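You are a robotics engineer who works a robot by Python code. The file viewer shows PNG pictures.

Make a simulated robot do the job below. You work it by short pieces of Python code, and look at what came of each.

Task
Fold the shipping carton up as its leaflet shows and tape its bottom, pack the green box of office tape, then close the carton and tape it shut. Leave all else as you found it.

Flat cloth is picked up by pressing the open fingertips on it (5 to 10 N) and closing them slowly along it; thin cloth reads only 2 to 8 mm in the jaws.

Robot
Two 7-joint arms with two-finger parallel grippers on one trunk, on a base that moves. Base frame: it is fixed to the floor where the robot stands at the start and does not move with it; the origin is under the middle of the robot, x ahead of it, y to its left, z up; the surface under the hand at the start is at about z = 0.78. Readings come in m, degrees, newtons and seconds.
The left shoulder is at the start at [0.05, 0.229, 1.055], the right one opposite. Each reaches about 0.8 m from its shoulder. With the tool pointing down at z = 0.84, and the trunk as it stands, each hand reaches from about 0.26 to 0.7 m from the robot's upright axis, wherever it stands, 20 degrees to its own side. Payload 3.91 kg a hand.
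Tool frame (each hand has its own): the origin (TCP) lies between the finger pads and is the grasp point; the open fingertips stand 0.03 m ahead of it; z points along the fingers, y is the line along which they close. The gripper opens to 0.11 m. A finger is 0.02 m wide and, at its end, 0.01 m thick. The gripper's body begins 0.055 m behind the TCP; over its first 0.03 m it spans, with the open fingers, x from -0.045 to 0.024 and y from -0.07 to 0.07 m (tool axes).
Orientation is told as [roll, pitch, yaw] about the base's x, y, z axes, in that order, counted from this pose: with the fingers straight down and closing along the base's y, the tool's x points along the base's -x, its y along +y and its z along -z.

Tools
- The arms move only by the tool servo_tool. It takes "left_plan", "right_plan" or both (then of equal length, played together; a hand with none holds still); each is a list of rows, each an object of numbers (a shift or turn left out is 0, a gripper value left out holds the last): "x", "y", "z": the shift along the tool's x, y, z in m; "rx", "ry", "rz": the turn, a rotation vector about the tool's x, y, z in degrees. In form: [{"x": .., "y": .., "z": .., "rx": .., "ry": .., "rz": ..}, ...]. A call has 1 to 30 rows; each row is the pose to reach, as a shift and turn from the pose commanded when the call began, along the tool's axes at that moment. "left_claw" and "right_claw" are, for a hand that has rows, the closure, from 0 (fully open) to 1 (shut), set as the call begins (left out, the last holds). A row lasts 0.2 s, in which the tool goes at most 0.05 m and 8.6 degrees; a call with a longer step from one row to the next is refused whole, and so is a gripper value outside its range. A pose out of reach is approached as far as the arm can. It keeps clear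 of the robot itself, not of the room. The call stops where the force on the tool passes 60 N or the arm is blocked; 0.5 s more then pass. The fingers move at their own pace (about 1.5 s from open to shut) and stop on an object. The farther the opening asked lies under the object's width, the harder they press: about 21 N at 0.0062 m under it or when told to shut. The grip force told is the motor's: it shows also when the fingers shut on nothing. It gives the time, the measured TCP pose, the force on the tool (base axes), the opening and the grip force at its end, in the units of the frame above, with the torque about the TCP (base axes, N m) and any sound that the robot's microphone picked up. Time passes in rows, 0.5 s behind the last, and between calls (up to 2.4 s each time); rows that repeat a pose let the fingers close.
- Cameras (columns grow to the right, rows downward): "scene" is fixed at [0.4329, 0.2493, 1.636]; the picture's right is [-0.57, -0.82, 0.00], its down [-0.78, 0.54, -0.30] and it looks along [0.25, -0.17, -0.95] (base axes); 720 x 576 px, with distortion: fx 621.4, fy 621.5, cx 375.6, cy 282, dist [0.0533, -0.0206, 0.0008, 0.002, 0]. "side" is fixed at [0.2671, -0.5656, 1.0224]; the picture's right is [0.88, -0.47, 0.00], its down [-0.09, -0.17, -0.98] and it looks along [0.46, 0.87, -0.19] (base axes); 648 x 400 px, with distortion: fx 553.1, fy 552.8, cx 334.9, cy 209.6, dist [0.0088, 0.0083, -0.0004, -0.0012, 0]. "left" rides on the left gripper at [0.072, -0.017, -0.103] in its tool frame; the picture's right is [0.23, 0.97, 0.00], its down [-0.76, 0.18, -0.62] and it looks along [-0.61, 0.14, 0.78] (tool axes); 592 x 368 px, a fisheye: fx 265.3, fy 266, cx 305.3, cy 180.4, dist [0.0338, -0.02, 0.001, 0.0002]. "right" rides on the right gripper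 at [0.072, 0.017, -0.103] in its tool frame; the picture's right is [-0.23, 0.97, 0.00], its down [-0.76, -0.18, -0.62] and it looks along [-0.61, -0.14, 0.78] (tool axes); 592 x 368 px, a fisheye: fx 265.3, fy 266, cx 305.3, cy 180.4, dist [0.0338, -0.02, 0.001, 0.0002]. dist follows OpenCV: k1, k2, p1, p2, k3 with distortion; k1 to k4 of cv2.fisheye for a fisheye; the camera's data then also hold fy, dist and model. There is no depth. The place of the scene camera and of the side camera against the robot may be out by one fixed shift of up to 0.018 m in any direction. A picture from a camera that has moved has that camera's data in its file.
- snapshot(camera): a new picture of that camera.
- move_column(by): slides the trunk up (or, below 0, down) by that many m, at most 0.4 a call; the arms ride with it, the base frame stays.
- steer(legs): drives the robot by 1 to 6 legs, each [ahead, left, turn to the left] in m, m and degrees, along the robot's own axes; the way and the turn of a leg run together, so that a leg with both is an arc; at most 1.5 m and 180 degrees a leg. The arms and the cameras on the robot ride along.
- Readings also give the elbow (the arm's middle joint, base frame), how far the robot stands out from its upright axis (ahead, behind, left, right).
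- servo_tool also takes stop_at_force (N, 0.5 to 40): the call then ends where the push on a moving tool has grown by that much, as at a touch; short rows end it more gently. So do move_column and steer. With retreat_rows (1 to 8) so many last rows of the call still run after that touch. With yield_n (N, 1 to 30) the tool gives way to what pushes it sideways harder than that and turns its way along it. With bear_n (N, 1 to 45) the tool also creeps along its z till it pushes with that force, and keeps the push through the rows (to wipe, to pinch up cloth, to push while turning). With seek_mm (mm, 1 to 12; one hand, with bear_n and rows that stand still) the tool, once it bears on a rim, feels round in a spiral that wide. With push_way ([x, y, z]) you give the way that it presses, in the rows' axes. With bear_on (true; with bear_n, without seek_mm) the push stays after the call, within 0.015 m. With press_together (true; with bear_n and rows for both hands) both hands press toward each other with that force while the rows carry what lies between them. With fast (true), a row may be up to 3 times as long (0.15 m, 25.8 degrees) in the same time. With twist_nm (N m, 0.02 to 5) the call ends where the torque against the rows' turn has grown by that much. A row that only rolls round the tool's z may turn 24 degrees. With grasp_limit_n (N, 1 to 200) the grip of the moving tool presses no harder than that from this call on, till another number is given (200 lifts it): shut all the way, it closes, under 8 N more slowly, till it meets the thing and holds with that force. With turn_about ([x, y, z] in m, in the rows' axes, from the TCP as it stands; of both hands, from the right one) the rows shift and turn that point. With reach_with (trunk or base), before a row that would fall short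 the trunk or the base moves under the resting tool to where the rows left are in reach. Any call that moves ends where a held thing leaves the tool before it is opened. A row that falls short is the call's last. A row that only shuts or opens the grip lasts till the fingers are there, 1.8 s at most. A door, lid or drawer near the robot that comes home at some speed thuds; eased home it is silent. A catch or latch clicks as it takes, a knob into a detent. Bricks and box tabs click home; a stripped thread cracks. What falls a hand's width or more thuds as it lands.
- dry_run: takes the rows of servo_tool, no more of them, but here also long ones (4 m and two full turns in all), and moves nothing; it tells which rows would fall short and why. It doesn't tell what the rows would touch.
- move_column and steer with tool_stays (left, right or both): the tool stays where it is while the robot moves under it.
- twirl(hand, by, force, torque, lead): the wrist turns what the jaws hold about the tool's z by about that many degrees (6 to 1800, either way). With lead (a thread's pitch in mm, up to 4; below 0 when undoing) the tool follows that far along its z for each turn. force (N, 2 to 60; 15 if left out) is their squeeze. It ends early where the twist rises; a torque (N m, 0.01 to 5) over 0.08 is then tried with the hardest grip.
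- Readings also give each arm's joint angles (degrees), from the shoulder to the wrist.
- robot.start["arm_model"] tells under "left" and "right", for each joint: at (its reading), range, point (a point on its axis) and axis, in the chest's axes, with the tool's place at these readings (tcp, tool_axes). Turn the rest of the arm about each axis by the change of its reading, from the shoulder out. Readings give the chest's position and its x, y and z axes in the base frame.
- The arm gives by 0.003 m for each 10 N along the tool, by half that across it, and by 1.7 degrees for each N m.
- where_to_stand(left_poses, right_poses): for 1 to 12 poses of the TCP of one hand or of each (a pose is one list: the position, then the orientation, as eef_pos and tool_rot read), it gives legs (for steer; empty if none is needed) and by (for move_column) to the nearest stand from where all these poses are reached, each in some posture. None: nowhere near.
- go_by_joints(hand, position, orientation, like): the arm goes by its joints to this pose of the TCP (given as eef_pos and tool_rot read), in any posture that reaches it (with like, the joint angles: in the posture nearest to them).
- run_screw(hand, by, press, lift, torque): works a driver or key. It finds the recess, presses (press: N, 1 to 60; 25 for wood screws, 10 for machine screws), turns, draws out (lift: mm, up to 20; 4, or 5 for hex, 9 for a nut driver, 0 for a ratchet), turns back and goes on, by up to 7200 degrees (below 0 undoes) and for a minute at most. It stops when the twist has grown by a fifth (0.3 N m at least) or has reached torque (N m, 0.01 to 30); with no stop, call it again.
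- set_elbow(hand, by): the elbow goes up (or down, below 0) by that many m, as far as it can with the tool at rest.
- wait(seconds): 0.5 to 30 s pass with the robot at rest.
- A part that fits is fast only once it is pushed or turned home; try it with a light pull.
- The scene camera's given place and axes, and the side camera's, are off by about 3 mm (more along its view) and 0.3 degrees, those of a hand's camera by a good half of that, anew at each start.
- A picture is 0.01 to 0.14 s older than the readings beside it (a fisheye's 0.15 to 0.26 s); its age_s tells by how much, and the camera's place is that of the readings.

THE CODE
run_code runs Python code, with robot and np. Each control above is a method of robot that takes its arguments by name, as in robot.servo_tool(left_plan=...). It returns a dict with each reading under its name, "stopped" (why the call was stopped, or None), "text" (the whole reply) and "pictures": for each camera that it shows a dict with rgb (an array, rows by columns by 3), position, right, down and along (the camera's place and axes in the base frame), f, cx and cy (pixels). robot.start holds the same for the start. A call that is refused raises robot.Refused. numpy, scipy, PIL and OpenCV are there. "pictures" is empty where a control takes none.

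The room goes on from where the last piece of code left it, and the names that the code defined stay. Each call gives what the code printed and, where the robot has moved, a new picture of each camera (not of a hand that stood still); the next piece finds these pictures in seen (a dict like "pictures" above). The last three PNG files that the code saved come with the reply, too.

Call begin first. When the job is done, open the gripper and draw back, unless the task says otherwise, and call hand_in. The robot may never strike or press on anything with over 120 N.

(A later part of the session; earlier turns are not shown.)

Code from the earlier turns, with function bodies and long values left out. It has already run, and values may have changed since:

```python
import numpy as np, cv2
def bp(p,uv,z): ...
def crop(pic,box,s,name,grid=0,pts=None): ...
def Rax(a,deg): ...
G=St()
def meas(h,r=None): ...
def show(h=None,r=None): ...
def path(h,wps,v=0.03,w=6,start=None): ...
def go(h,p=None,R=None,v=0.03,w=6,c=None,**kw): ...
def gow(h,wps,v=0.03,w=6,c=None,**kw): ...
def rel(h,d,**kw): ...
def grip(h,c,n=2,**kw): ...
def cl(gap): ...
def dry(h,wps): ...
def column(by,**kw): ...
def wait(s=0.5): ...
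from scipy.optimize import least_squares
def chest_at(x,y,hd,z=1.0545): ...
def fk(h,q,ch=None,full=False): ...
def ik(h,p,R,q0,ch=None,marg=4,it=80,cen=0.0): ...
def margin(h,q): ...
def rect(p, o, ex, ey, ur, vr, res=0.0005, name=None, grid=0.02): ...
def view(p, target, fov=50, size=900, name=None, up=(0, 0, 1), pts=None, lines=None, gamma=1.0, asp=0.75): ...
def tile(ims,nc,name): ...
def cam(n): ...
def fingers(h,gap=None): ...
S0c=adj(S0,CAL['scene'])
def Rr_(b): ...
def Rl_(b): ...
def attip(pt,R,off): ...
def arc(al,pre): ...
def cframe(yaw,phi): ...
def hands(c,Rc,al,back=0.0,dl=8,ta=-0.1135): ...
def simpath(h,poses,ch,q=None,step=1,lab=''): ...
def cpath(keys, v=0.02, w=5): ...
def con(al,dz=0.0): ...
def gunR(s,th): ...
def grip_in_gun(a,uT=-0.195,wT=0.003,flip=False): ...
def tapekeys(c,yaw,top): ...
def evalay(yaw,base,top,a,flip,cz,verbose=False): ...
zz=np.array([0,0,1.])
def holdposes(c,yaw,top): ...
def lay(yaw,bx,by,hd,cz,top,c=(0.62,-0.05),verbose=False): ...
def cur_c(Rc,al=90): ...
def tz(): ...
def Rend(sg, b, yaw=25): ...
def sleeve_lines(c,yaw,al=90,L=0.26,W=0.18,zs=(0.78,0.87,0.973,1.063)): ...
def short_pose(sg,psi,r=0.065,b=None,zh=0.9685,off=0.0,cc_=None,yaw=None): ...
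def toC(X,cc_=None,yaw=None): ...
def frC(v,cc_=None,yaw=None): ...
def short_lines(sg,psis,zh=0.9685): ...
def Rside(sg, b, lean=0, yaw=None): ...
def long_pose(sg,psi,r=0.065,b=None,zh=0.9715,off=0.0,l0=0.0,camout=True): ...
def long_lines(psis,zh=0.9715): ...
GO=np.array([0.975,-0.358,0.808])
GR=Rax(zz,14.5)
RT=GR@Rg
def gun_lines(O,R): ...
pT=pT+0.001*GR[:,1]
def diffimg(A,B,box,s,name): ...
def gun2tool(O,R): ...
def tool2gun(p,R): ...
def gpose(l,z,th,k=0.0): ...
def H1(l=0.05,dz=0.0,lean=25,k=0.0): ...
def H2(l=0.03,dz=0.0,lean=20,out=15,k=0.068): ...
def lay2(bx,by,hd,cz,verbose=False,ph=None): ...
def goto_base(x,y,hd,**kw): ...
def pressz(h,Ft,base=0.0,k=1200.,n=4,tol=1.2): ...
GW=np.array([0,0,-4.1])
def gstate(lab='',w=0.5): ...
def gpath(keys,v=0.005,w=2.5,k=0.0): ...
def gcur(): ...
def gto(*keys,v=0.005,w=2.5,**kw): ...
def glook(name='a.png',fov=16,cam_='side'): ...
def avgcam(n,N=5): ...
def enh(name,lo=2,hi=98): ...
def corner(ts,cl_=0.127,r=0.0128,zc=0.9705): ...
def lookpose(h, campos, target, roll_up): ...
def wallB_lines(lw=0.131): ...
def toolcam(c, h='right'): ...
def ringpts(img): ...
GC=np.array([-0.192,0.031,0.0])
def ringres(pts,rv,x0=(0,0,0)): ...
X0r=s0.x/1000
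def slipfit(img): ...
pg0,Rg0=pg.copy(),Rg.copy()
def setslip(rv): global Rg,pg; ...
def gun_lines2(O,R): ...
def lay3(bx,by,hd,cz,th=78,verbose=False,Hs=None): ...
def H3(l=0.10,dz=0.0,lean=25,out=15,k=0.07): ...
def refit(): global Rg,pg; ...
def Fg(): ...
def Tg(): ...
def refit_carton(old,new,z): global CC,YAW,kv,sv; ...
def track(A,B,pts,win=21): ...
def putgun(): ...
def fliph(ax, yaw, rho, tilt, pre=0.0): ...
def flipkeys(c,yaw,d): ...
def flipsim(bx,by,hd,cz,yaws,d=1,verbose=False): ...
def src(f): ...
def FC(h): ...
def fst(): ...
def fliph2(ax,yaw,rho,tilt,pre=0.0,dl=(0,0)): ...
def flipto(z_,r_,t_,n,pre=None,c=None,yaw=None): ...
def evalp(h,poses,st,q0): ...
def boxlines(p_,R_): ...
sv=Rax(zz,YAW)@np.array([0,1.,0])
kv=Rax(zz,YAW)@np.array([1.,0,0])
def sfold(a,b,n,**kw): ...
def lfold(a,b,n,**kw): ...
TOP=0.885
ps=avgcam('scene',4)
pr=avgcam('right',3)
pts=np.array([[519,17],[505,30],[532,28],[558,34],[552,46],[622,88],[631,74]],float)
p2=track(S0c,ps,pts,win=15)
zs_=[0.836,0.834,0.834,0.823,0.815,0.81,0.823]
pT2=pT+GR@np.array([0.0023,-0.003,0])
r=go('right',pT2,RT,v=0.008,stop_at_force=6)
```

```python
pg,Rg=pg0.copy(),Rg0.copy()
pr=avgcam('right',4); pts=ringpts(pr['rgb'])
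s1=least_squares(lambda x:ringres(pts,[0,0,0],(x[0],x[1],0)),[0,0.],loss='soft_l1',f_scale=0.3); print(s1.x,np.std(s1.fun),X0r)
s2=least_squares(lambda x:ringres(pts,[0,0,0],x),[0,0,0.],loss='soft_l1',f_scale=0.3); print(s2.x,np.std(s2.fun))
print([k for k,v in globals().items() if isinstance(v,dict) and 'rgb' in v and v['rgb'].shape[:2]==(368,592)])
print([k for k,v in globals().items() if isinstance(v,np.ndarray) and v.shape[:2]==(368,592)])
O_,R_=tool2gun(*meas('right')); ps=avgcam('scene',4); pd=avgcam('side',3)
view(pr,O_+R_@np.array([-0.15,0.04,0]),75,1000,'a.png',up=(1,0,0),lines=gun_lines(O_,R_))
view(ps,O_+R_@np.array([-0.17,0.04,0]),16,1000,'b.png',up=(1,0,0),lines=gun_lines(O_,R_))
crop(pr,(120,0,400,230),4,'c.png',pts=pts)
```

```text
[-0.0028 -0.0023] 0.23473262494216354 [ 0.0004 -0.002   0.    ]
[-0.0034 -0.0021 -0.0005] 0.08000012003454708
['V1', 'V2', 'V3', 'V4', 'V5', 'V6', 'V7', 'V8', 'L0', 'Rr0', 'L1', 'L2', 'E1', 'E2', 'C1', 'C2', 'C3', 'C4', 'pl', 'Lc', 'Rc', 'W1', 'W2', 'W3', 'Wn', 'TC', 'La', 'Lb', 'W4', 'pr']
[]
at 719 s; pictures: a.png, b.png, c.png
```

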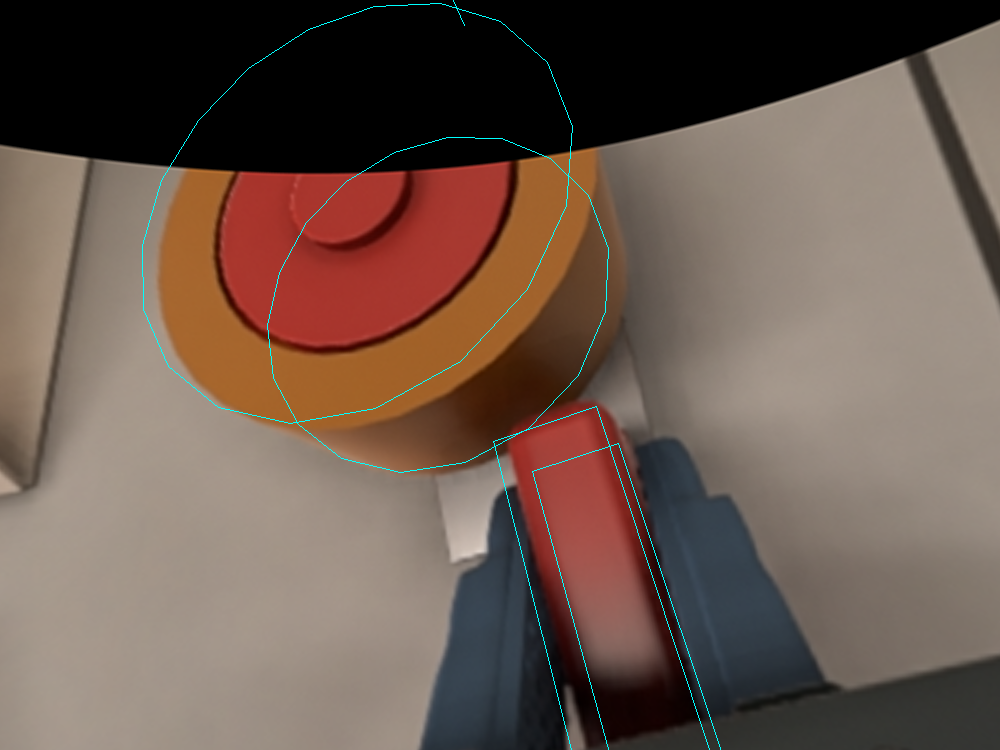

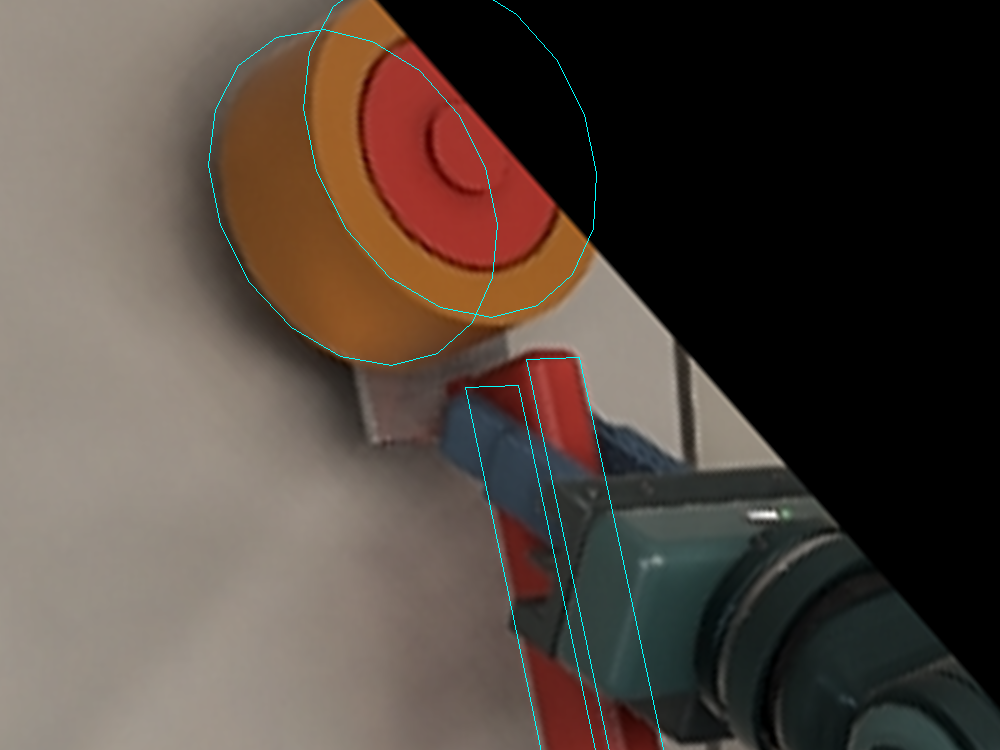

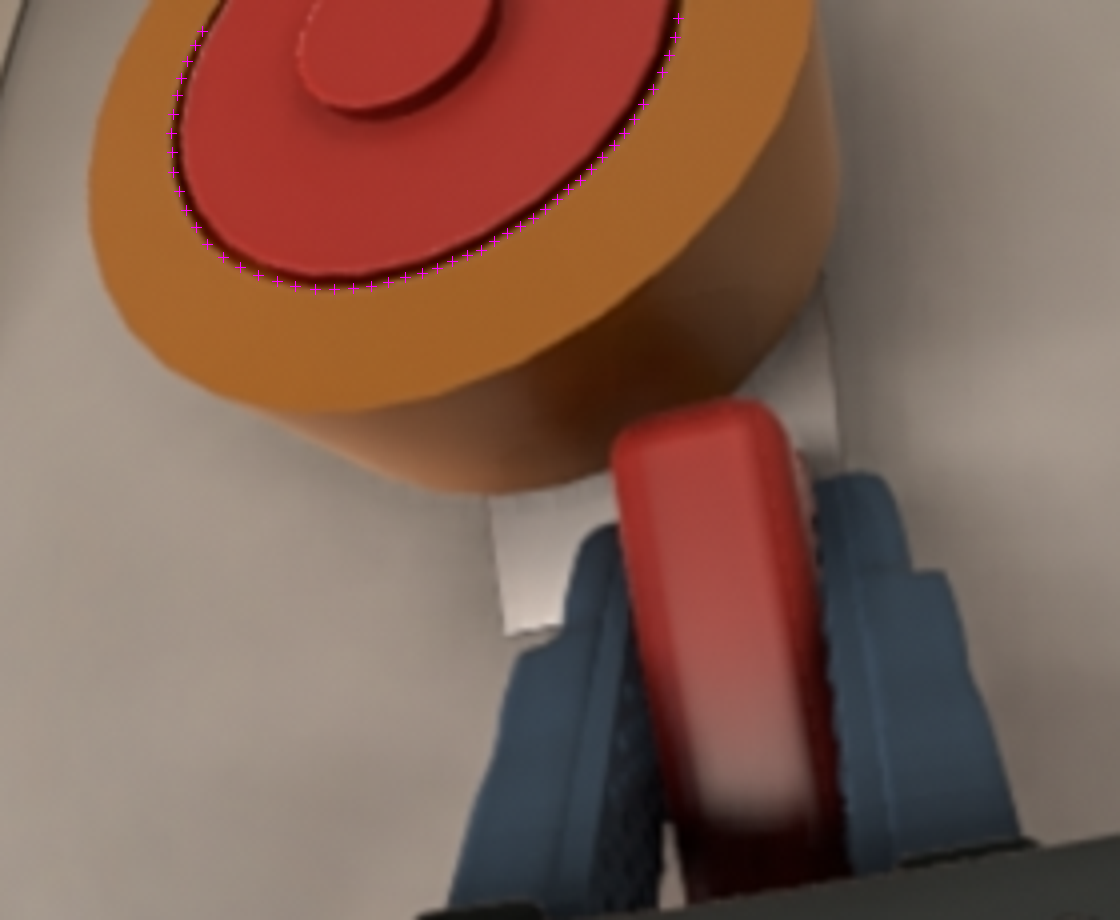

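```python
pg0_old=pg0.copy()
def f_(x):
    global pg
    pg=pg0_old+x; return ringres(pts,[0,0,0],X0r)
s3=least_squares(f_,[0,0,0.],loss='soft_l1',f_scale=0.3,x_scale=1e-3); print(s3.x,np.std(s3.fun))
pg0=pg0_old+np.array([s3.x[0],0,s3.x[2]]); pg=pg0.copy(); GC=GC+np.array([s3.x[0],0,0]); print(pg0); refit(); pg,Rg=pg0.copy(),Rg0.copy()
def evalK(K,Hs,st,qR=(80,50,-60,70,100,-60,-20.),qL=(90,30,-80,70,90,-80,-30.),verbose=True):
    ch=chest_at(*st); m=99; q=np.array(qR,float)
    for k_ in K:
        q,e,a_=ik('right',*gpose(*k_),q,ch,cen=10,it=24,marg=0); P_=fk('right',q,ch,True)[2]; m=min(m,min(margin('right',q),q[3]-15)-1000*e-a_)
        if verbose: print('  R',np.round(k_,3),q.round(0),round(e,3),'wr',P_[5].round(2),(ch[1].T@(P_[5]-ch[0])).round(2),'el',P_[3].round(2))
    q=np.array(qL,float)
    for p_,R_ in Hs:
        q,e,a_=ik('left',p_,R_,q,ch,cen=10,it=24,marg=0); P_=fk('left',q,ch,True)[2]; m=min(m,min(margin('left',q),q[3]-15)-1000*e-a_)
        if verbose: print('  L',q.round(0),round(e,3),'wr',P_[5].round(2),'el',P_[3].round(2))
    print(st,round(m)); return m
K1=[(-0.17,TOP-0.049,-35),(-0.1485,TOP-0.049,-35),(-0.14,TOP+0.008,-10),(-0.015,TOP+0.009,0)]
evalK(K1,[H1(0.05),H3()],(0.12,0.10,-8,1.09))
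K2=[(-0.015,TOP+0.009,0),(0.06,TOP+0.009,15),(0.118,TOP+0.009,32),(0.14,TOP,50),(0.146,TOP-0.02,78),(0.146,TOP-0.075,78),(0.144,TOP-0.062,39.5)]
evalK(K2,[H3()],(0.017,0.296,-14,0.995))
evalK(K2,[H3()],(0.06,0.22,-12,1.03))
```

```text
[ 0.0024 -0.0005  0.0015] 0.08110406027991558
[-0.1956  0.031   0.0085]
slip about u,n,w [-0.53 -0.59  0.02] rms 0.09
  R [ -0.17    0.836 -35.   ] [ 74.  39. -49.  42. 111. -74. -24.] 0.0 wr [ 0.64 -0.43  1.08] [ 0.59 -0.45 -0.01] el [ 0.35 -0.35  1.03]
  R [ -0.148   0.836 -35.   ] [ 69.  41. -44.  52. 107. -72. -18.] 0.0 wr [ 0.63 -0.41  1.08] [ 0.58 -0.44 -0.01] el [ 0.34 -0.36  1.02]
  R [ -0.14    0.893 -10.   ] [ 79.  48. -52.  85.  88. -68.   3.] 0.0 wr [ 0.57 -0.3   1.2 ] [ 0.5  -0.33  0.11] el [ 0.32 -0.38  1.06]
  R [-0.015  0.894  0.   ] [ 87.  43. -62. 111.  69. -73.  34.] 0.0 wr [ 0.5  -0.13  1.21] [ 0.4  -0.18  0.12] el [ 0.35 -0.36  1.08]
  L [ 85.  25. -84. 101.  78. -71.  20.] 0.0 wr [0.56 0.1  1.09] el [0.5  0.39 1.07]
  L [ 78.  46. -79. 100.  98. -70. -92.] 0.0 wr [0.62 0.24 1.06] el [0.45 0.5  1.05]
(0.12, 0.1, -8, 1.09) 27
  R [-0.015  0.894  0.   ] [101.  30. -62.  52.  91. -74. -17.] 0.0 wr [ 0.5  -0.13  1.21] [ 0.57 -0.3   0.22] el [ 0.24 -0.14  1.06]
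  R [ 0.06   0.894 15.   ] [103.  34. -70.  87.  77. -72.   8.] 0.0 wr [0.43 0.01 1.21] [ 0.47 -0.18  0.21] el [ 0.22 -0.16  1.06]
  R [ 0.118  0.894 32.   ] [111.  26. -79. 104.  62. -79.  26.] 0.0 wr [0.36 0.14 1.18] [ 0.37 -0.06  0.18] el [ 0.24 -0.12  1.1 ]
  R [ 0.14   0.885 50.   ] [117.  14. -92. 112.  50. -88.  37.] 0.0 wr [0.32 0.24 1.11] [0.31 0.01 0.12] el [ 0.26 -0.06  1.13]
  R [ 0.146  0.865 78.   ] [ 115.   -8. -112.  113.   34. -104.   45.] 0.0 wr [0.28 0.31 0.96] [ 0.25  0.08 -0.03] el [0.3  0.06 1.12]
  R [ 0.146  0.81  78.   ] [ 105.  -10. -117.  110.   26. -107.   46.] 0.0 wr [0.28 0.31 0.91] [ 0.25  0.08 -0.09] el [0.31 0.06 1.07]
  R [ 0.144  0.823 39.5  ] [110.  20. -92. 114.  49. -81.  41.] 0.0 wr [0.34 0.2  1.09] [ 0.33 -0.02  0.09] el [ 0.26 -0.09  1.09]
  L [ 89.  11. -73.  53.  97. -81. -96.] 0.0 wr [0.62 0.24 1.06] el [0.43 0.47 1.  ]
(0.017, 0.296, -14, 0.995) 8
  R [-0.015  0.894  0.   ] [ 96.  41. -65.  82.  87. -69.   5.] 0.0 wr [ 0.5  -0.13  1.21] [ 0.5  -0.25  0.18] el [ 0.26 -0.25  1.06]
  R [ 0.06   0.894 15.   ] [104.  35. -74. 104.  70. -74.  27.] 0.0 wr [0.43 0.01 1.21] [ 0.4  -0.13  0.18] el [ 0.28 -0.23  1.1 ]
  R [ 0.118  0.894 32.   ] [115.  19. -85. 113.  60. -84.  44.] 0.0 wr [0.36 0.14 1.18] [ 0.31 -0.01  0.15] el [ 0.31 -0.15  1.16]
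  R [ 0.14   0.885 50.   ] [123.   1. -98. 113.  56. -92.  54.] 0.0 wr [0.32 0.24 1.11] [0.25 0.07 0.08] el [ 0.32 -0.05  1.2 ]
  R [ 0.146  0.865 78.   ] [ 110.  -23. -111.  105.   38. -113.   49.] 0.0 wr [0.28 0.31 0.96] [ 0.2   0.14 -0.07] el [0.35 0.07 1.12]
  R [ 0.146  0.81  78.   ] [  98.  -23. -116.  103.   27. -115.   48.] 0.002 wr [0.28 0.31 0.91] [ 0.2   0.14 -0.12] el [0.36 0.06 1.06]
  R [ 0.144  0.823 39.5  ] [108.   8. -93. 117.  46. -93.  54.] 0.0 wr [0.34 0.2  1.09] [0.27 0.04 0.06] el [ 0.35 -0.1   1.12]
  L [ 84.  27. -75.  78.  97. -77. -89.] 0.0 wr [0.62 0.24 1.06] el [0.46 0.49 1.01]
(0.06, 0.22, -12, 1.03) -3
at 719 s; pictures: none, as the robot has not moved
```

```python
RW=gpose(-0.2,1.0,-20)[1]
wps=[([0.74,-0.38,0.93],RT),([0.66,-0.37,1.13],RT),([0.66,-0.36,1.16],RT@Rax(zz,90)),([0.68,-0.32,1.19],RW)]
PP=path('right',wps,v=0.025,w=6)
for p_,R_ in PP[::3]+[PP[-1]]:
    O_,Rg_=tool2gun(p_,R_); print(p_.round(3),'roller',O_.round(3),'hub',(O_+Rg_@[-0.105,0.06,0]).round(3),'butt',(O_+Rg_@[-0.29,0.03,0]).round(3))
dry('right',wps)
```

```text
[ 0.769 -0.379  0.862] roller [ 0.966 -0.36   0.854] hub [ 0.849 -0.328  0.854] butt [ 0.678 -0.404  0.854]
[ 0.74 -0.38  0.93] roller [ 0.937 -0.361  0.922] hub [ 0.82  -0.329  0.922] butt [ 0.649 -0.405  0.922]
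[ 0.713 -0.377  0.997] roller [ 0.91  -0.358  0.988] hub [ 0.794 -0.326  0.988] butt [ 0.622 -0.401  0.988]
[ 0.687 -0.373  1.063] roller [ 0.884 -0.354  1.055] hub [ 0.767 -0.323  1.055] butt [ 0.595 -0.398  1.055]
[ 0.66 -0.37  1.13] roller [ 0.857 -0.351  1.122] hub [ 0.74  -0.319  1.122] butt [ 0.569 -0.395  1.122]
[ 0.66  -0.368  1.136] roller [ 0.856 -0.394  1.117] hub [ 0.75  -0.337  1.131] butt [ 0.565 -0.369  1.13 ]
[ 0.66  -0.366  1.142] roller [ 0.843 -0.432  1.104] hub [ 0.755 -0.356  1.137] butt [ 0.568 -0.343  1.143]
[ 0.66  -0.364  1.148] roller [ 0.82  -0.462  1.085] hub [ 0.754 -0.375  1.138] butt [ 0.576 -0.321  1.16 ]
[ 0.66  -0.362  1.154] roller [ 0.79  -0.48   1.062] hub [ 0.748 -0.393  1.135] butt [ 0.589 -0.304  1.179]
[ 0.66 -0.36  1.16] roller [ 0.755 -0.484  1.039] hub [ 0.738 -0.406  1.129] butt [ 0.606 -0.294  1.201]
[ 0.664 -0.353  1.165] roller [ 0.725 -0.46   1.01 ] hub [ 0.729 -0.403  1.117] butt [ 0.626 -0.29   1.225]
[ 0.667 -0.346  1.171] roller [ 0.696 -0.422  0.99 ] hub [ 0.719 -0.393  1.105] butt [ 0.646 -0.293  1.247]
[ 0.671 -0.339  1.176] roller [ 0.672 -0.375  0.981] hub [ 0.708 -0.377  1.097] butt [ 0.665 -0.303  1.263]
[ 0.674 -0.332  1.181] roller [ 0.655 -0.321  0.984] hub [ 0.698 -0.356  1.092] butt [ 0.682 -0.317  1.274]
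[ 0.678 -0.325  1.186] roller [ 0.646 -0.266  1.   ] hub [ 0.69  -0.331  1.092] butt [ 0.695 -0.333  1.279]
[ 0.68 -0.32  1.19] roller [ 0.646 -0.23   1.017] hub [ 0.686 -0.313  1.095] butt [ 0.701 -0.345  1.279]
right hand would fall short: row 4 (row 4: joint 3, 7 at its end (1 is at the shoulder); short by 0.027 m and 136.0 degrees; another posture of the arm reaches the last pose; with reach_with the robot looks for a place from which the rows are in reach)
at 719 s; pictures: scene, side
```

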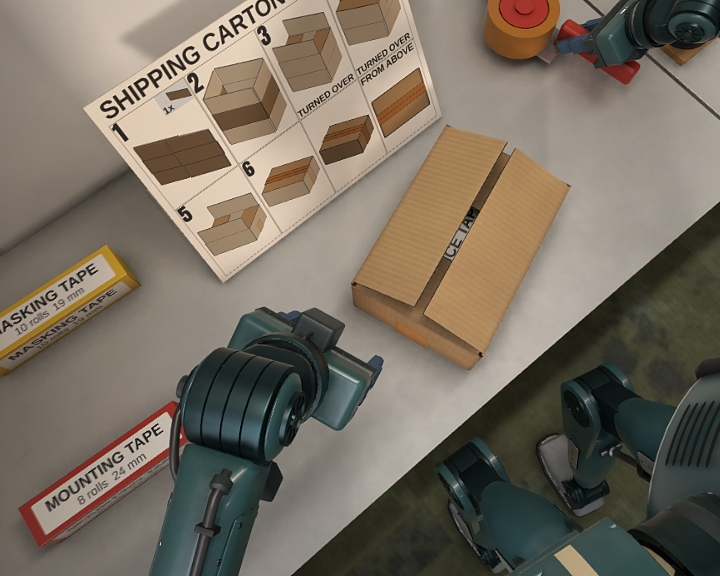

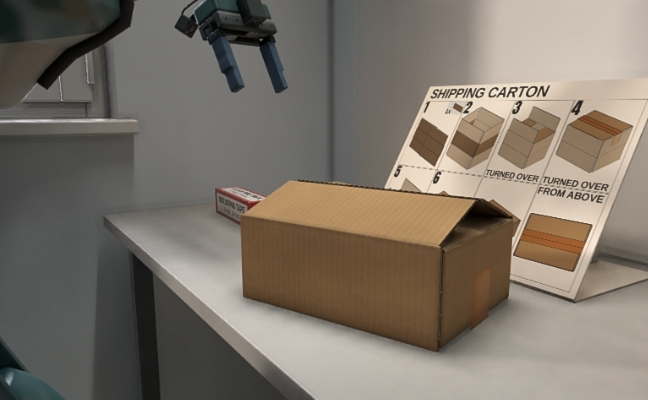

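```python
gow('right',wps[:3],v=0.025,w=6)
r=dry('right',wps[3:])
if 'every row' in r['text']: gow('right',wps[3:],v=0.025,w=6); wait(0.5); refit(); pg,Rg=pg0.copy(),Rg0.copy(); gstate()
```

```text
R p [0.6605, -0.3595, 1.1598] rpy [-40.1, -0.2, 104.5] F [-1.2, -0.1, -3.9] T [0.19, 0.25, 0.0] gap 0.0222 gf 21.1 J [92.1, 68.0, -66.4, 112.0, 83.6, -76.8, -64.6]
every row is in reach
R p [0.6805, -0.323, 1.1913] rpy [29.1, -46.1, 3.9] F [-0.7, -0.1, -4.6] T [-0.03, 0.03, 0.03] gap 0.0222 gf 21.3 J [85.8, 65.7, -59.3, 103.5, 102.2, -64.3, 16.9]
slip about u,n,w [-0.77  1.06  0.29] rms 0.51
 roller [-0.0611 -0.2012  1.0176] cmd [-0.0599 -0.1981  1.0168] th -20.0 F(k,l,z) [ 0.8  0.7 -0.4] T [-0.05  0.02  0.01] gap 0.0222 | L F [-0.2 -0.5  0.1]
at 729 s; pictures: scene, right, side
```

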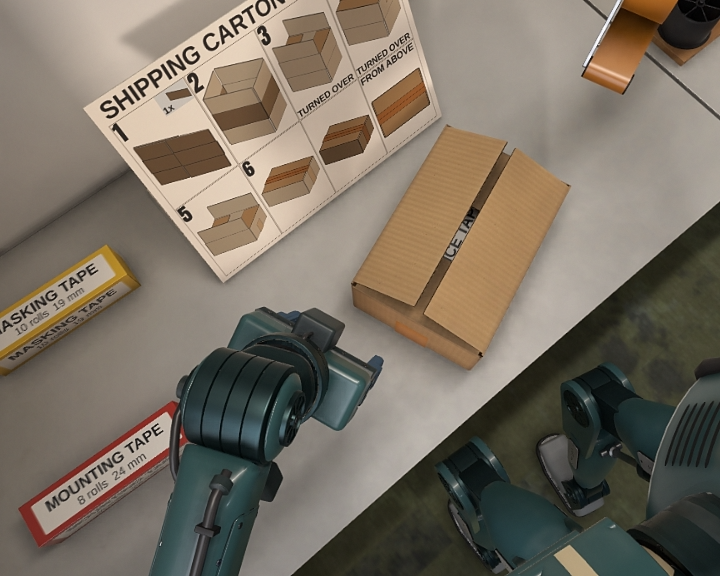

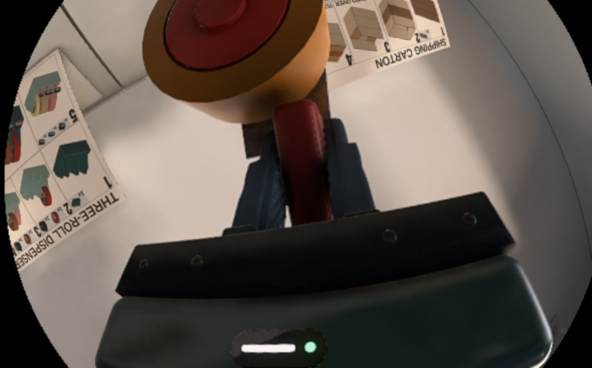

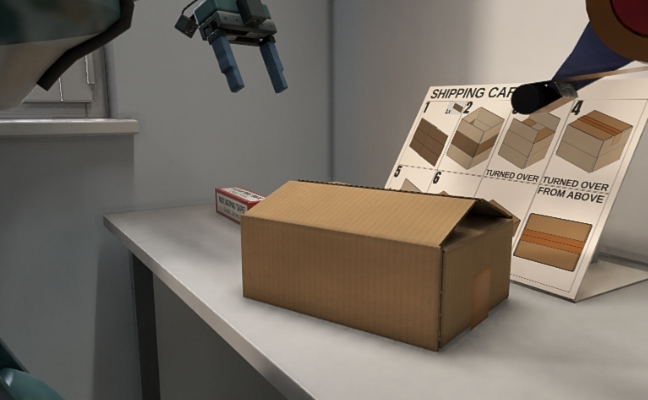

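```python
go('left',*H1(0.05,0.12),c=cl(0.06),quiet=True)
goto_base(0.12,0.10,-8,tool_stays='both')
go('right',*gpose(-0.20,0.93,-25),v=0.02,quiet=True)
column(1.09-G.last['chest position'][2],tool_stays='both')
go('left',*H1(0.05,0.045),v=0.02,quiet=True); show(); gstate()
print(G.last['left_elbow'],G.last['right_elbow'])
O_,R_=tool2gun(*meas('right')); ps=avgcam('scene',4); pd=avgcam('side',3)
view(pd,O_+R_@np.array([-0.03,0.02,0]),16,1000,'a.png',lines=gun_lines(O_,R_))
view(ps,O_+R_@np.array([-0.02,0.0,0]),12,1000,'b.png',up=kv,lines=gun_lines(O_,R_))
```

```text
None [0.1241, 0.0995, -8.0] [0.1255, 0.1031, 1.1705]
None [0.1252, 0.1042, 1.0916]
L p [0.5926, 0.0232, 0.9635] rpy [-0.1, -24.9, -64.1] F [0.3, -0.1, 0.0] T [-0.02, 0.04, 0.04] gap 0.0594 gf 0.2 J [84.2, 22.9, -75.1, 100.7, 78.5, -79.9, 20.4]
R p [0.7434, -0.3076, 1.0918] rpy [35.8, -44.2, -1.1] F [-0.6, -0.3, -4.4] T [-0.08, -0.02, 0.01] gap 0.0222 gf 21.2 J [89.3, 41.0, -57.0, 44.7, 107.9, -76.9, -19.6]
 roller [ 0.0033 -0.2001  0.9273] cmd [ 0.0033 -0.2001  0.9277] th -24.8 F(k,l,z) [-0.1  0.4  0.6] T [-0.08  0.   -0.05] gap 0.0222 | L F [-0.3 -0.5 -0.4]
[0.5118, 0.3836, 1.0705] [0.3598, -0.3527, 1.1013]
at 741 s; pictures: scene, right, left, side, a.png, b.png
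```

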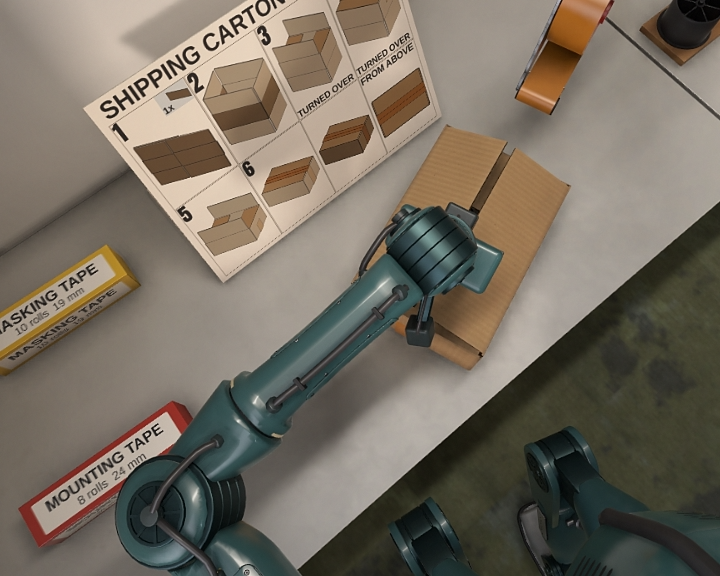

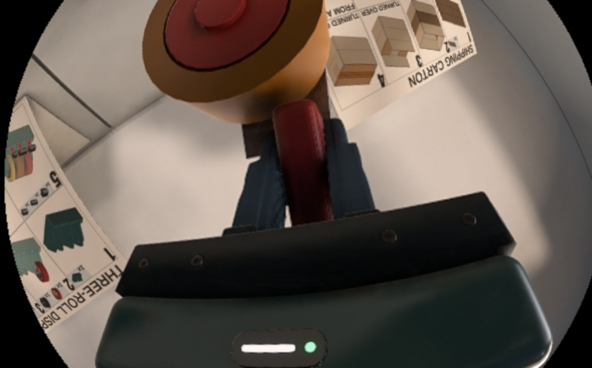

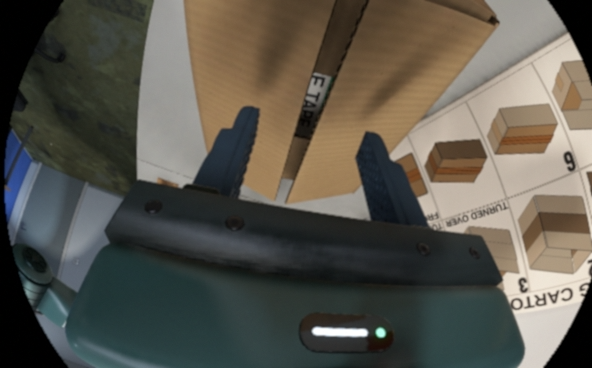

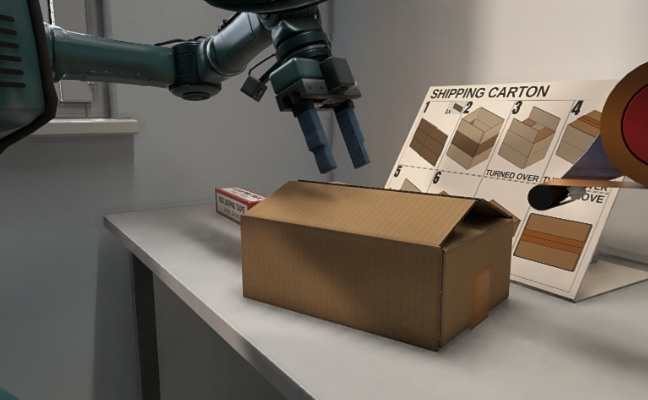

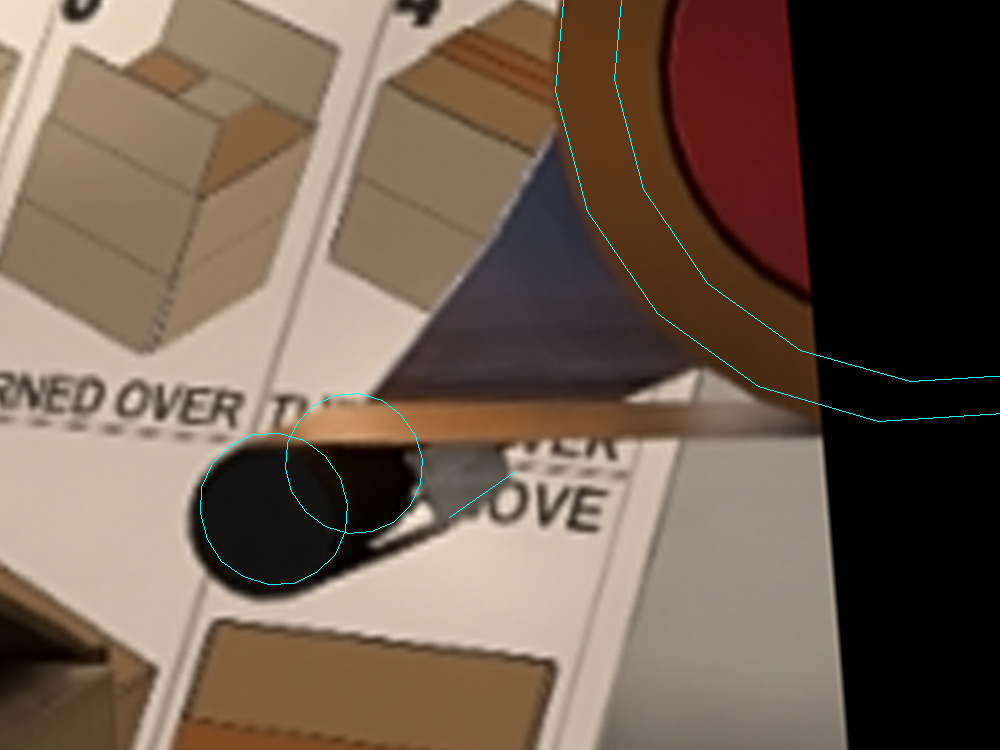

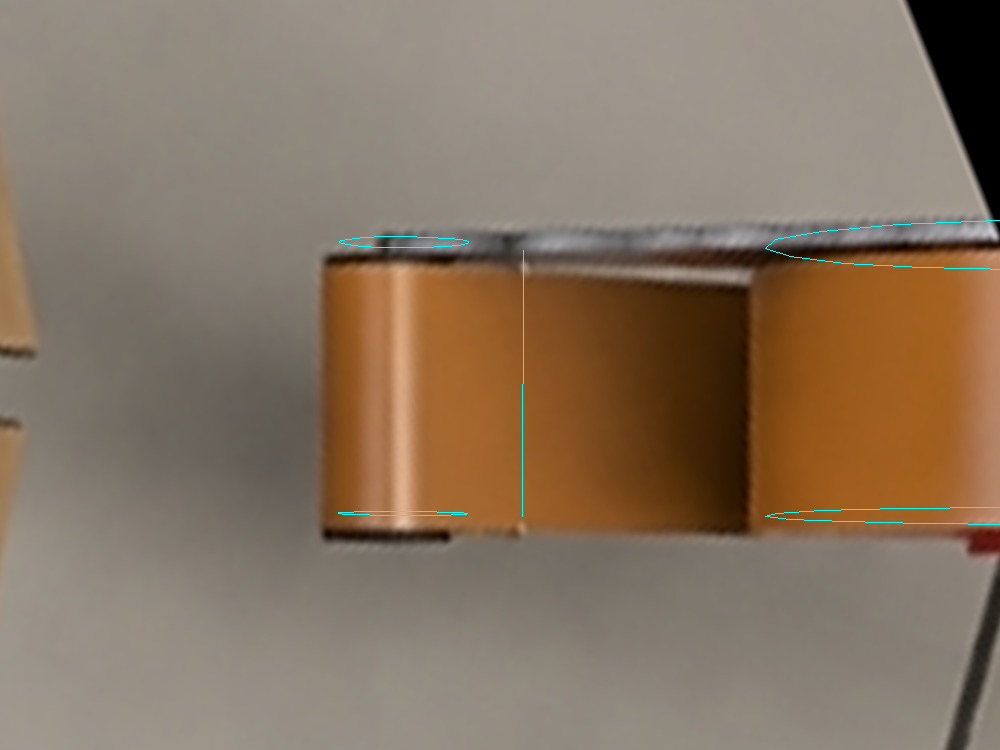

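```python
GK=0.0033
go('left',*H1(0.05,0.003),v=0.006,quiet=True); wait(0.5); print(FC('left'))
go('left',*H1(0.05,-0.003),v=0.002,quiet=True); wait(0.5); print(FC('left'))
pressz('left',16,k=1500); fst()
gto((-0.185,TOP-0.01,-32),(-0.162,TOP-0.049,-35),v=0.008); gstate()
ps=avgcam('scene',3); rect(ps,frC([0,0,TOP]),-sv,kv,(-0.16,0.22),(-0.12,0.12),res=0.0004,name='b.png',grid=0.02)
glook('a.png',fov=22);
```

```text
[0.3 0.5 5.3]
[-0.5  0.9  5.8]
   l tip [0.0007 0.0406 0.888 ] F [ 0.1  1.8 16.5] T [-0.01  0.    0.02] J [ 79.  24. -78. 101.  73. -75.  20.]
   r tip [ 0.016  -0.3014  1.0755] F [ 0.5 -0.6 -3. ] T [-0.1  -0.01  0.01] J [ 89.  41. -57.  45. 108. -77. -20.]
 roller [ 0.0026 -0.1633  0.837 ] cmd [ 0.0033 -0.162   0.836 ] th -35.0 F(k,l,z) [ 0.2  0.  -1. ] T [-0.09  0.06  0.01] gap 0.0222 | L F [-0.3  1.4 17.4]
at 750 s; pictures: scene, right, left, side, b.png, a.png
```

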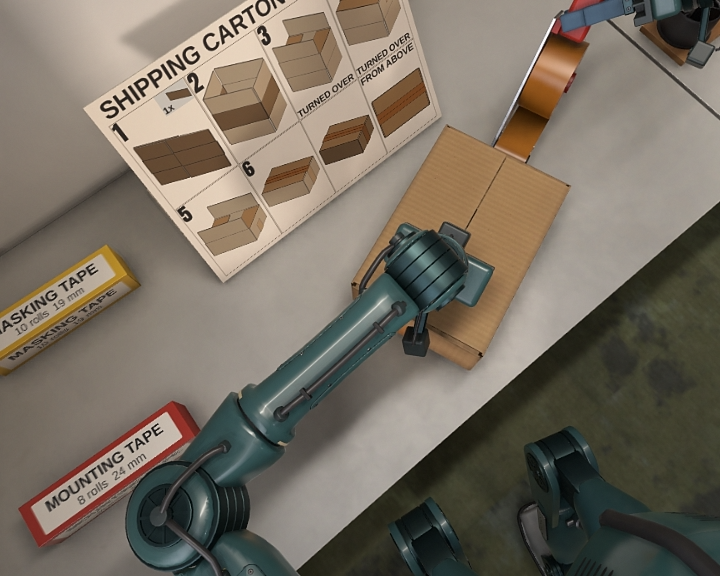

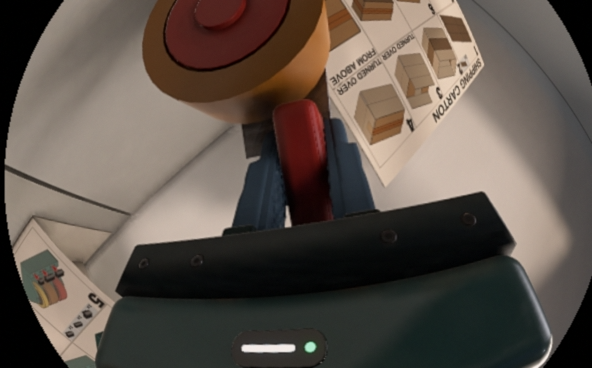

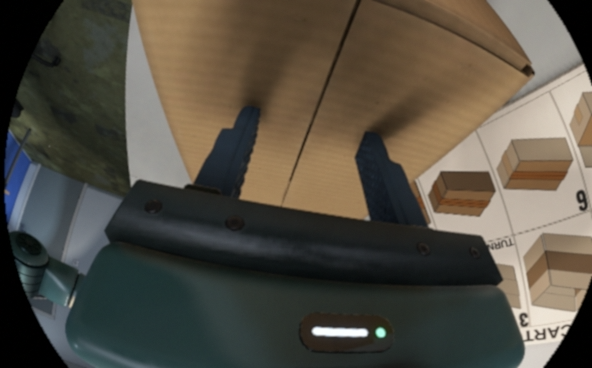

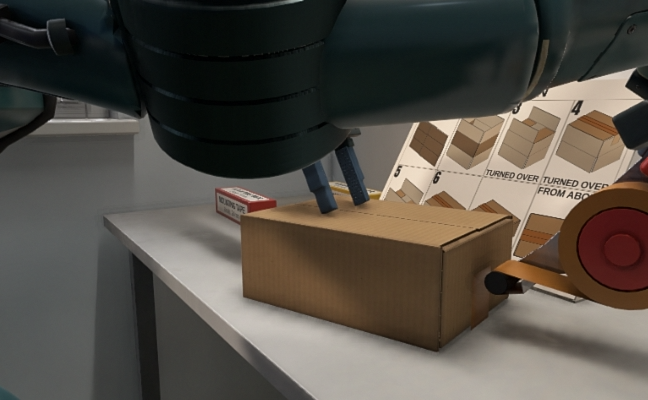

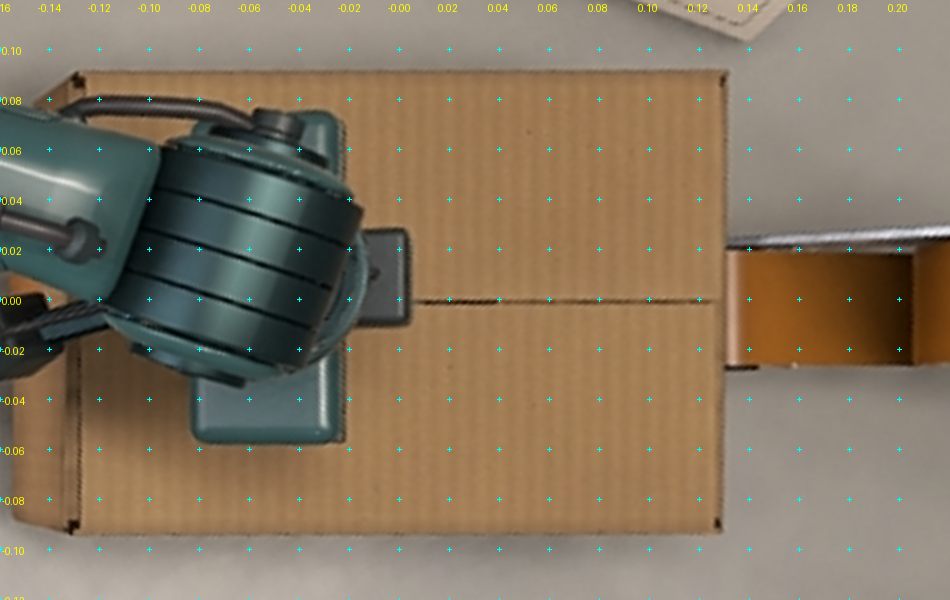

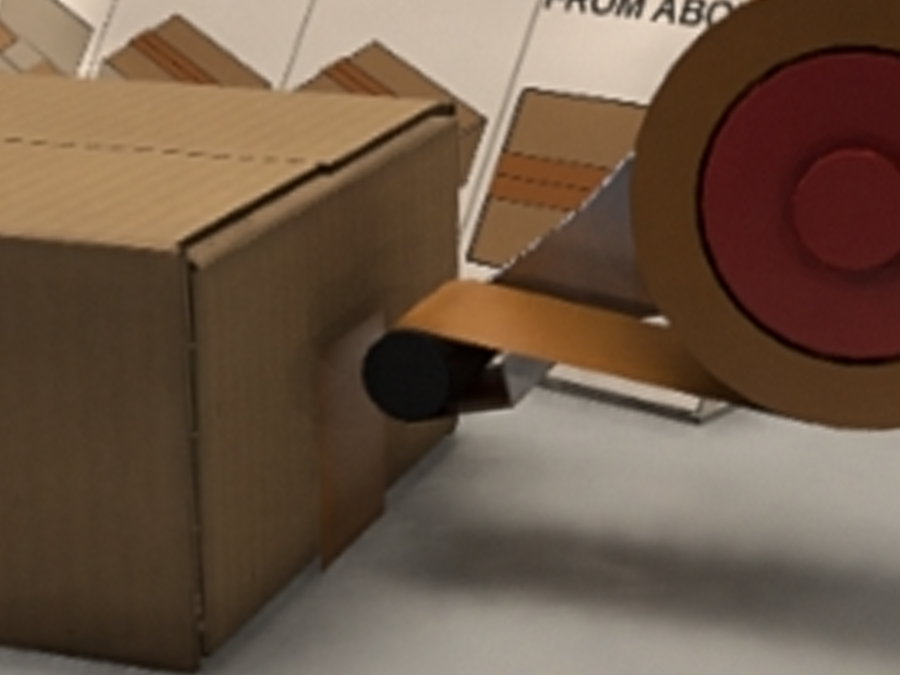

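```python
l_=-0.153
gto((l_,TOP-0.049,-35),v=0.004); gstate()
for i in range(10):
    f=-Fg()[1]
    if f>3.3: break
    l_+=0.002 if f<1.5 else 0.0012
    gto((l_,TOP-0.049,-35),v=0.002); gstate('%.4f'%l_)
glook('a.png',fov=22);
```

```text
roller [ 0.0052 -0.1548  0.8372] cmd [ 0.0033 -0.153   0.836 ] th -35.1 F(k,l,z) [-1.1 -0.2  0.7] T [-0.13  0.03  0.03] gap 0.0222 | L F [-0.4  2.9 16.2]
-0.1510 roller [ 0.0044 -0.153   0.837 ] cmd [ 0.0033 -0.151   0.836 ] th -35.1 F(k,l,z) [ 0.1 -0.7  0.4] T [-0.09  0.03  0.01] gap 0.0222 | L F [ 0.1  3.  16.5]
-0.1490 roller [ 0.003  -0.1499  0.8361] cmd [ 0.0033 -0.149   0.836 ] th -34.9 F(k,l,z) [0.3 0.3 0.1] T [-0.21  0.05 -0.04] gap 0.0222 | L F [-0.2  2.8 15.6]
-0.1470 roller [ 0.0037 -0.1506  0.8352] cmd [ 0.0033 -0.147   0.836 ] th -34.6 F(k,l,z) [ 0.3 -1.4 -0.2] T [-0.42  0.03 -0.07] gap 0.0222 | L F [-0.5  2.5 15.6]
-0.1450 roller [ 0.0046 -0.1506  0.8355] cmd [ 0.0033 -0.145   0.836 ] th -34.2 F(k,l,z) [ 0.6 -3.1  0.4] T [-0.58  0.01 -0.08] gap 0.0222 | L F [-0.4  2.4 15.8]
  >> heard: rip
-0.1438 roller [ 0.0048 -0.1498  0.8351] cmd [ 0.0033 -0.1438  0.836 ] th -33.9 F(k,l,z) [-0.7 -4.7  0.5] T [-0.72  0.07 -0.05] gap 0.0218 | L F [-0.3  2.7 16.4]
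at 758 s; pictures: scene, right, side, a.png
```

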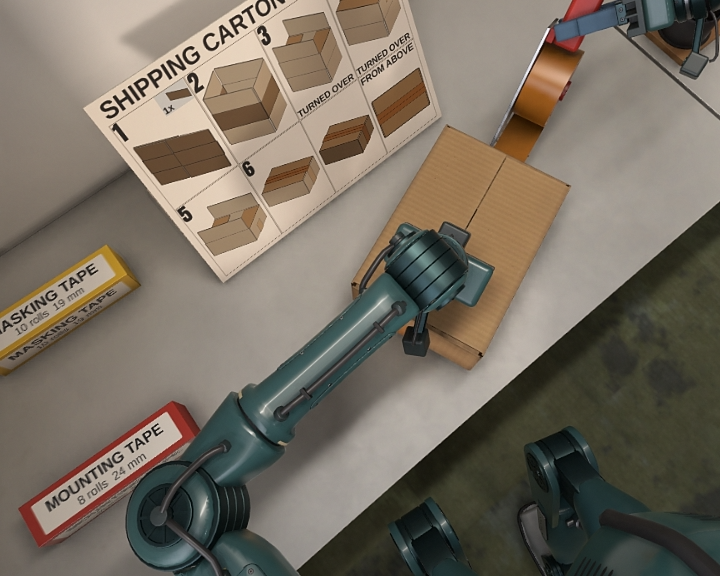

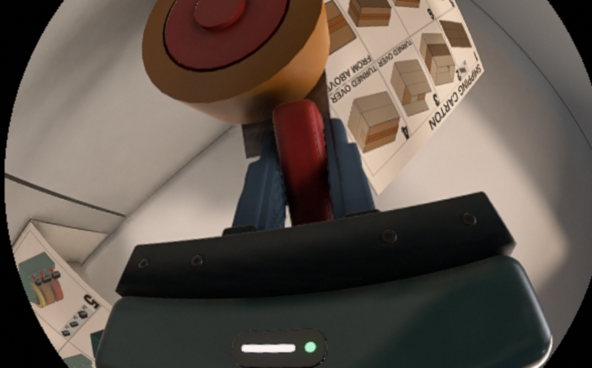

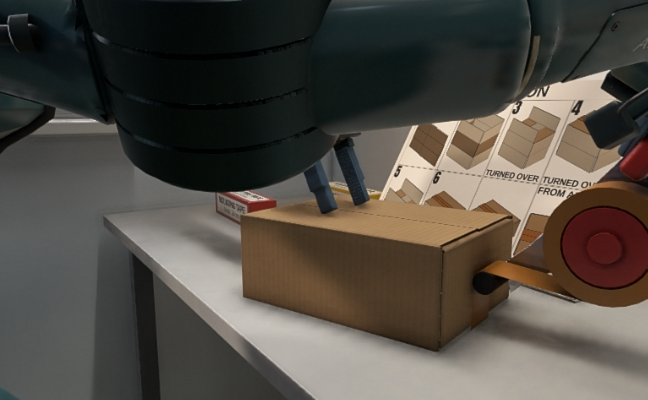

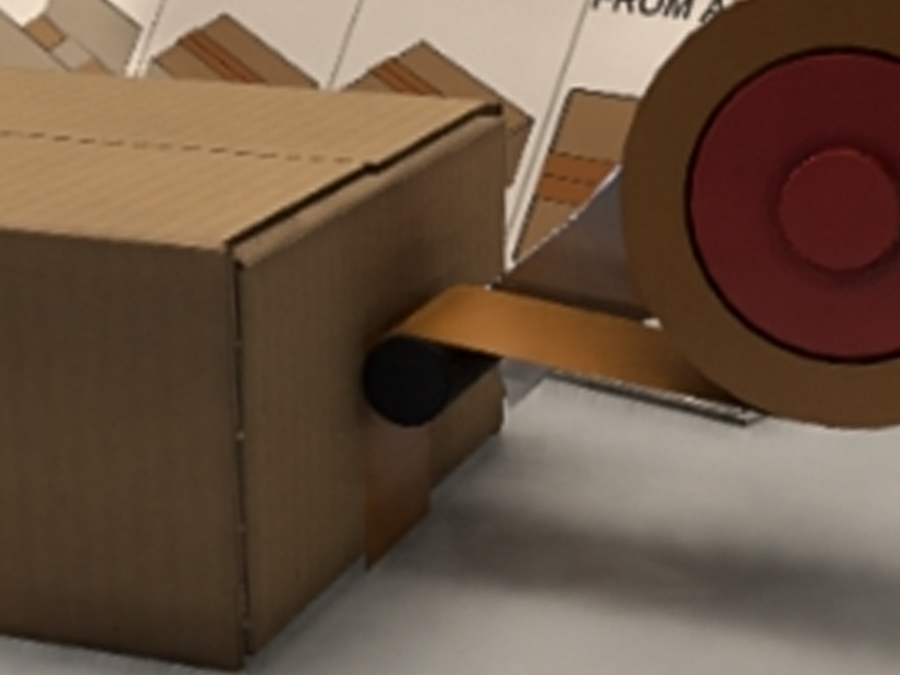

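```python
LA=-0.1445
for z_,th in ((TOP-0.038,-33),(TOP-0.026,-31),(TOP-0.014,-28),(TOP-0.004,-25)):
    gto((LA,z_,th),v=0.003); gstate('z %.3f'%z_)
    f=-Fg()[1]
    if abs(Tg())>0.8: LA-=0.001
    elif f<2.8 and abs(Tg())<0.6: LA+=0.0007
print(LA); glook('a.png',fov=22);
```

```text
z 0.847 roller [ 0.0019 -0.1488  0.8461] cmd [ 0.0033 -0.1445  0.847 ] th -32.2 F(k,l,z) [ 0.7 -3.7  0.2] T [-0.71  0.07 -0.05] gap 0.022 | L F [ 1.2  2.7 16. ]
  >> heard: rip
z 0.859 roller [ 0.0044 -0.1485  0.858 ] cmd [ 0.0033 -0.1445  0.859 ] th -30.4 F(k,l,z) [ 0.1 -3.  -0.3] T [-0.62  0.03 -0.06] gap 0.022 | L F [-0.8  3.2 16.8]
  >> heard: rip
z 0.871 roller [ 0.0022 -0.1479  0.8682] cmd [ 0.0033 -0.1445  0.871 ] th -27.2 F(k,l,z) [-0.2 -2.7 -0.1] T [-0.69  0.01 -0.07] gap 0.022 | L F [ 0.6  3.6 18.1]
z 0.881 roller [ 0.0018 -0.148   0.8807] cmd [ 0.0033 -0.1445  0.881 ] th -24.1 F(k,l,z) [ 0.6 -3.1  0.1] T [-0.68  0.02 -0.07] gap 0.022 | L F [ 0.4  3.4 16.9]
-0.1445
at 764 s; pictures: scene, right, side, a.png
```

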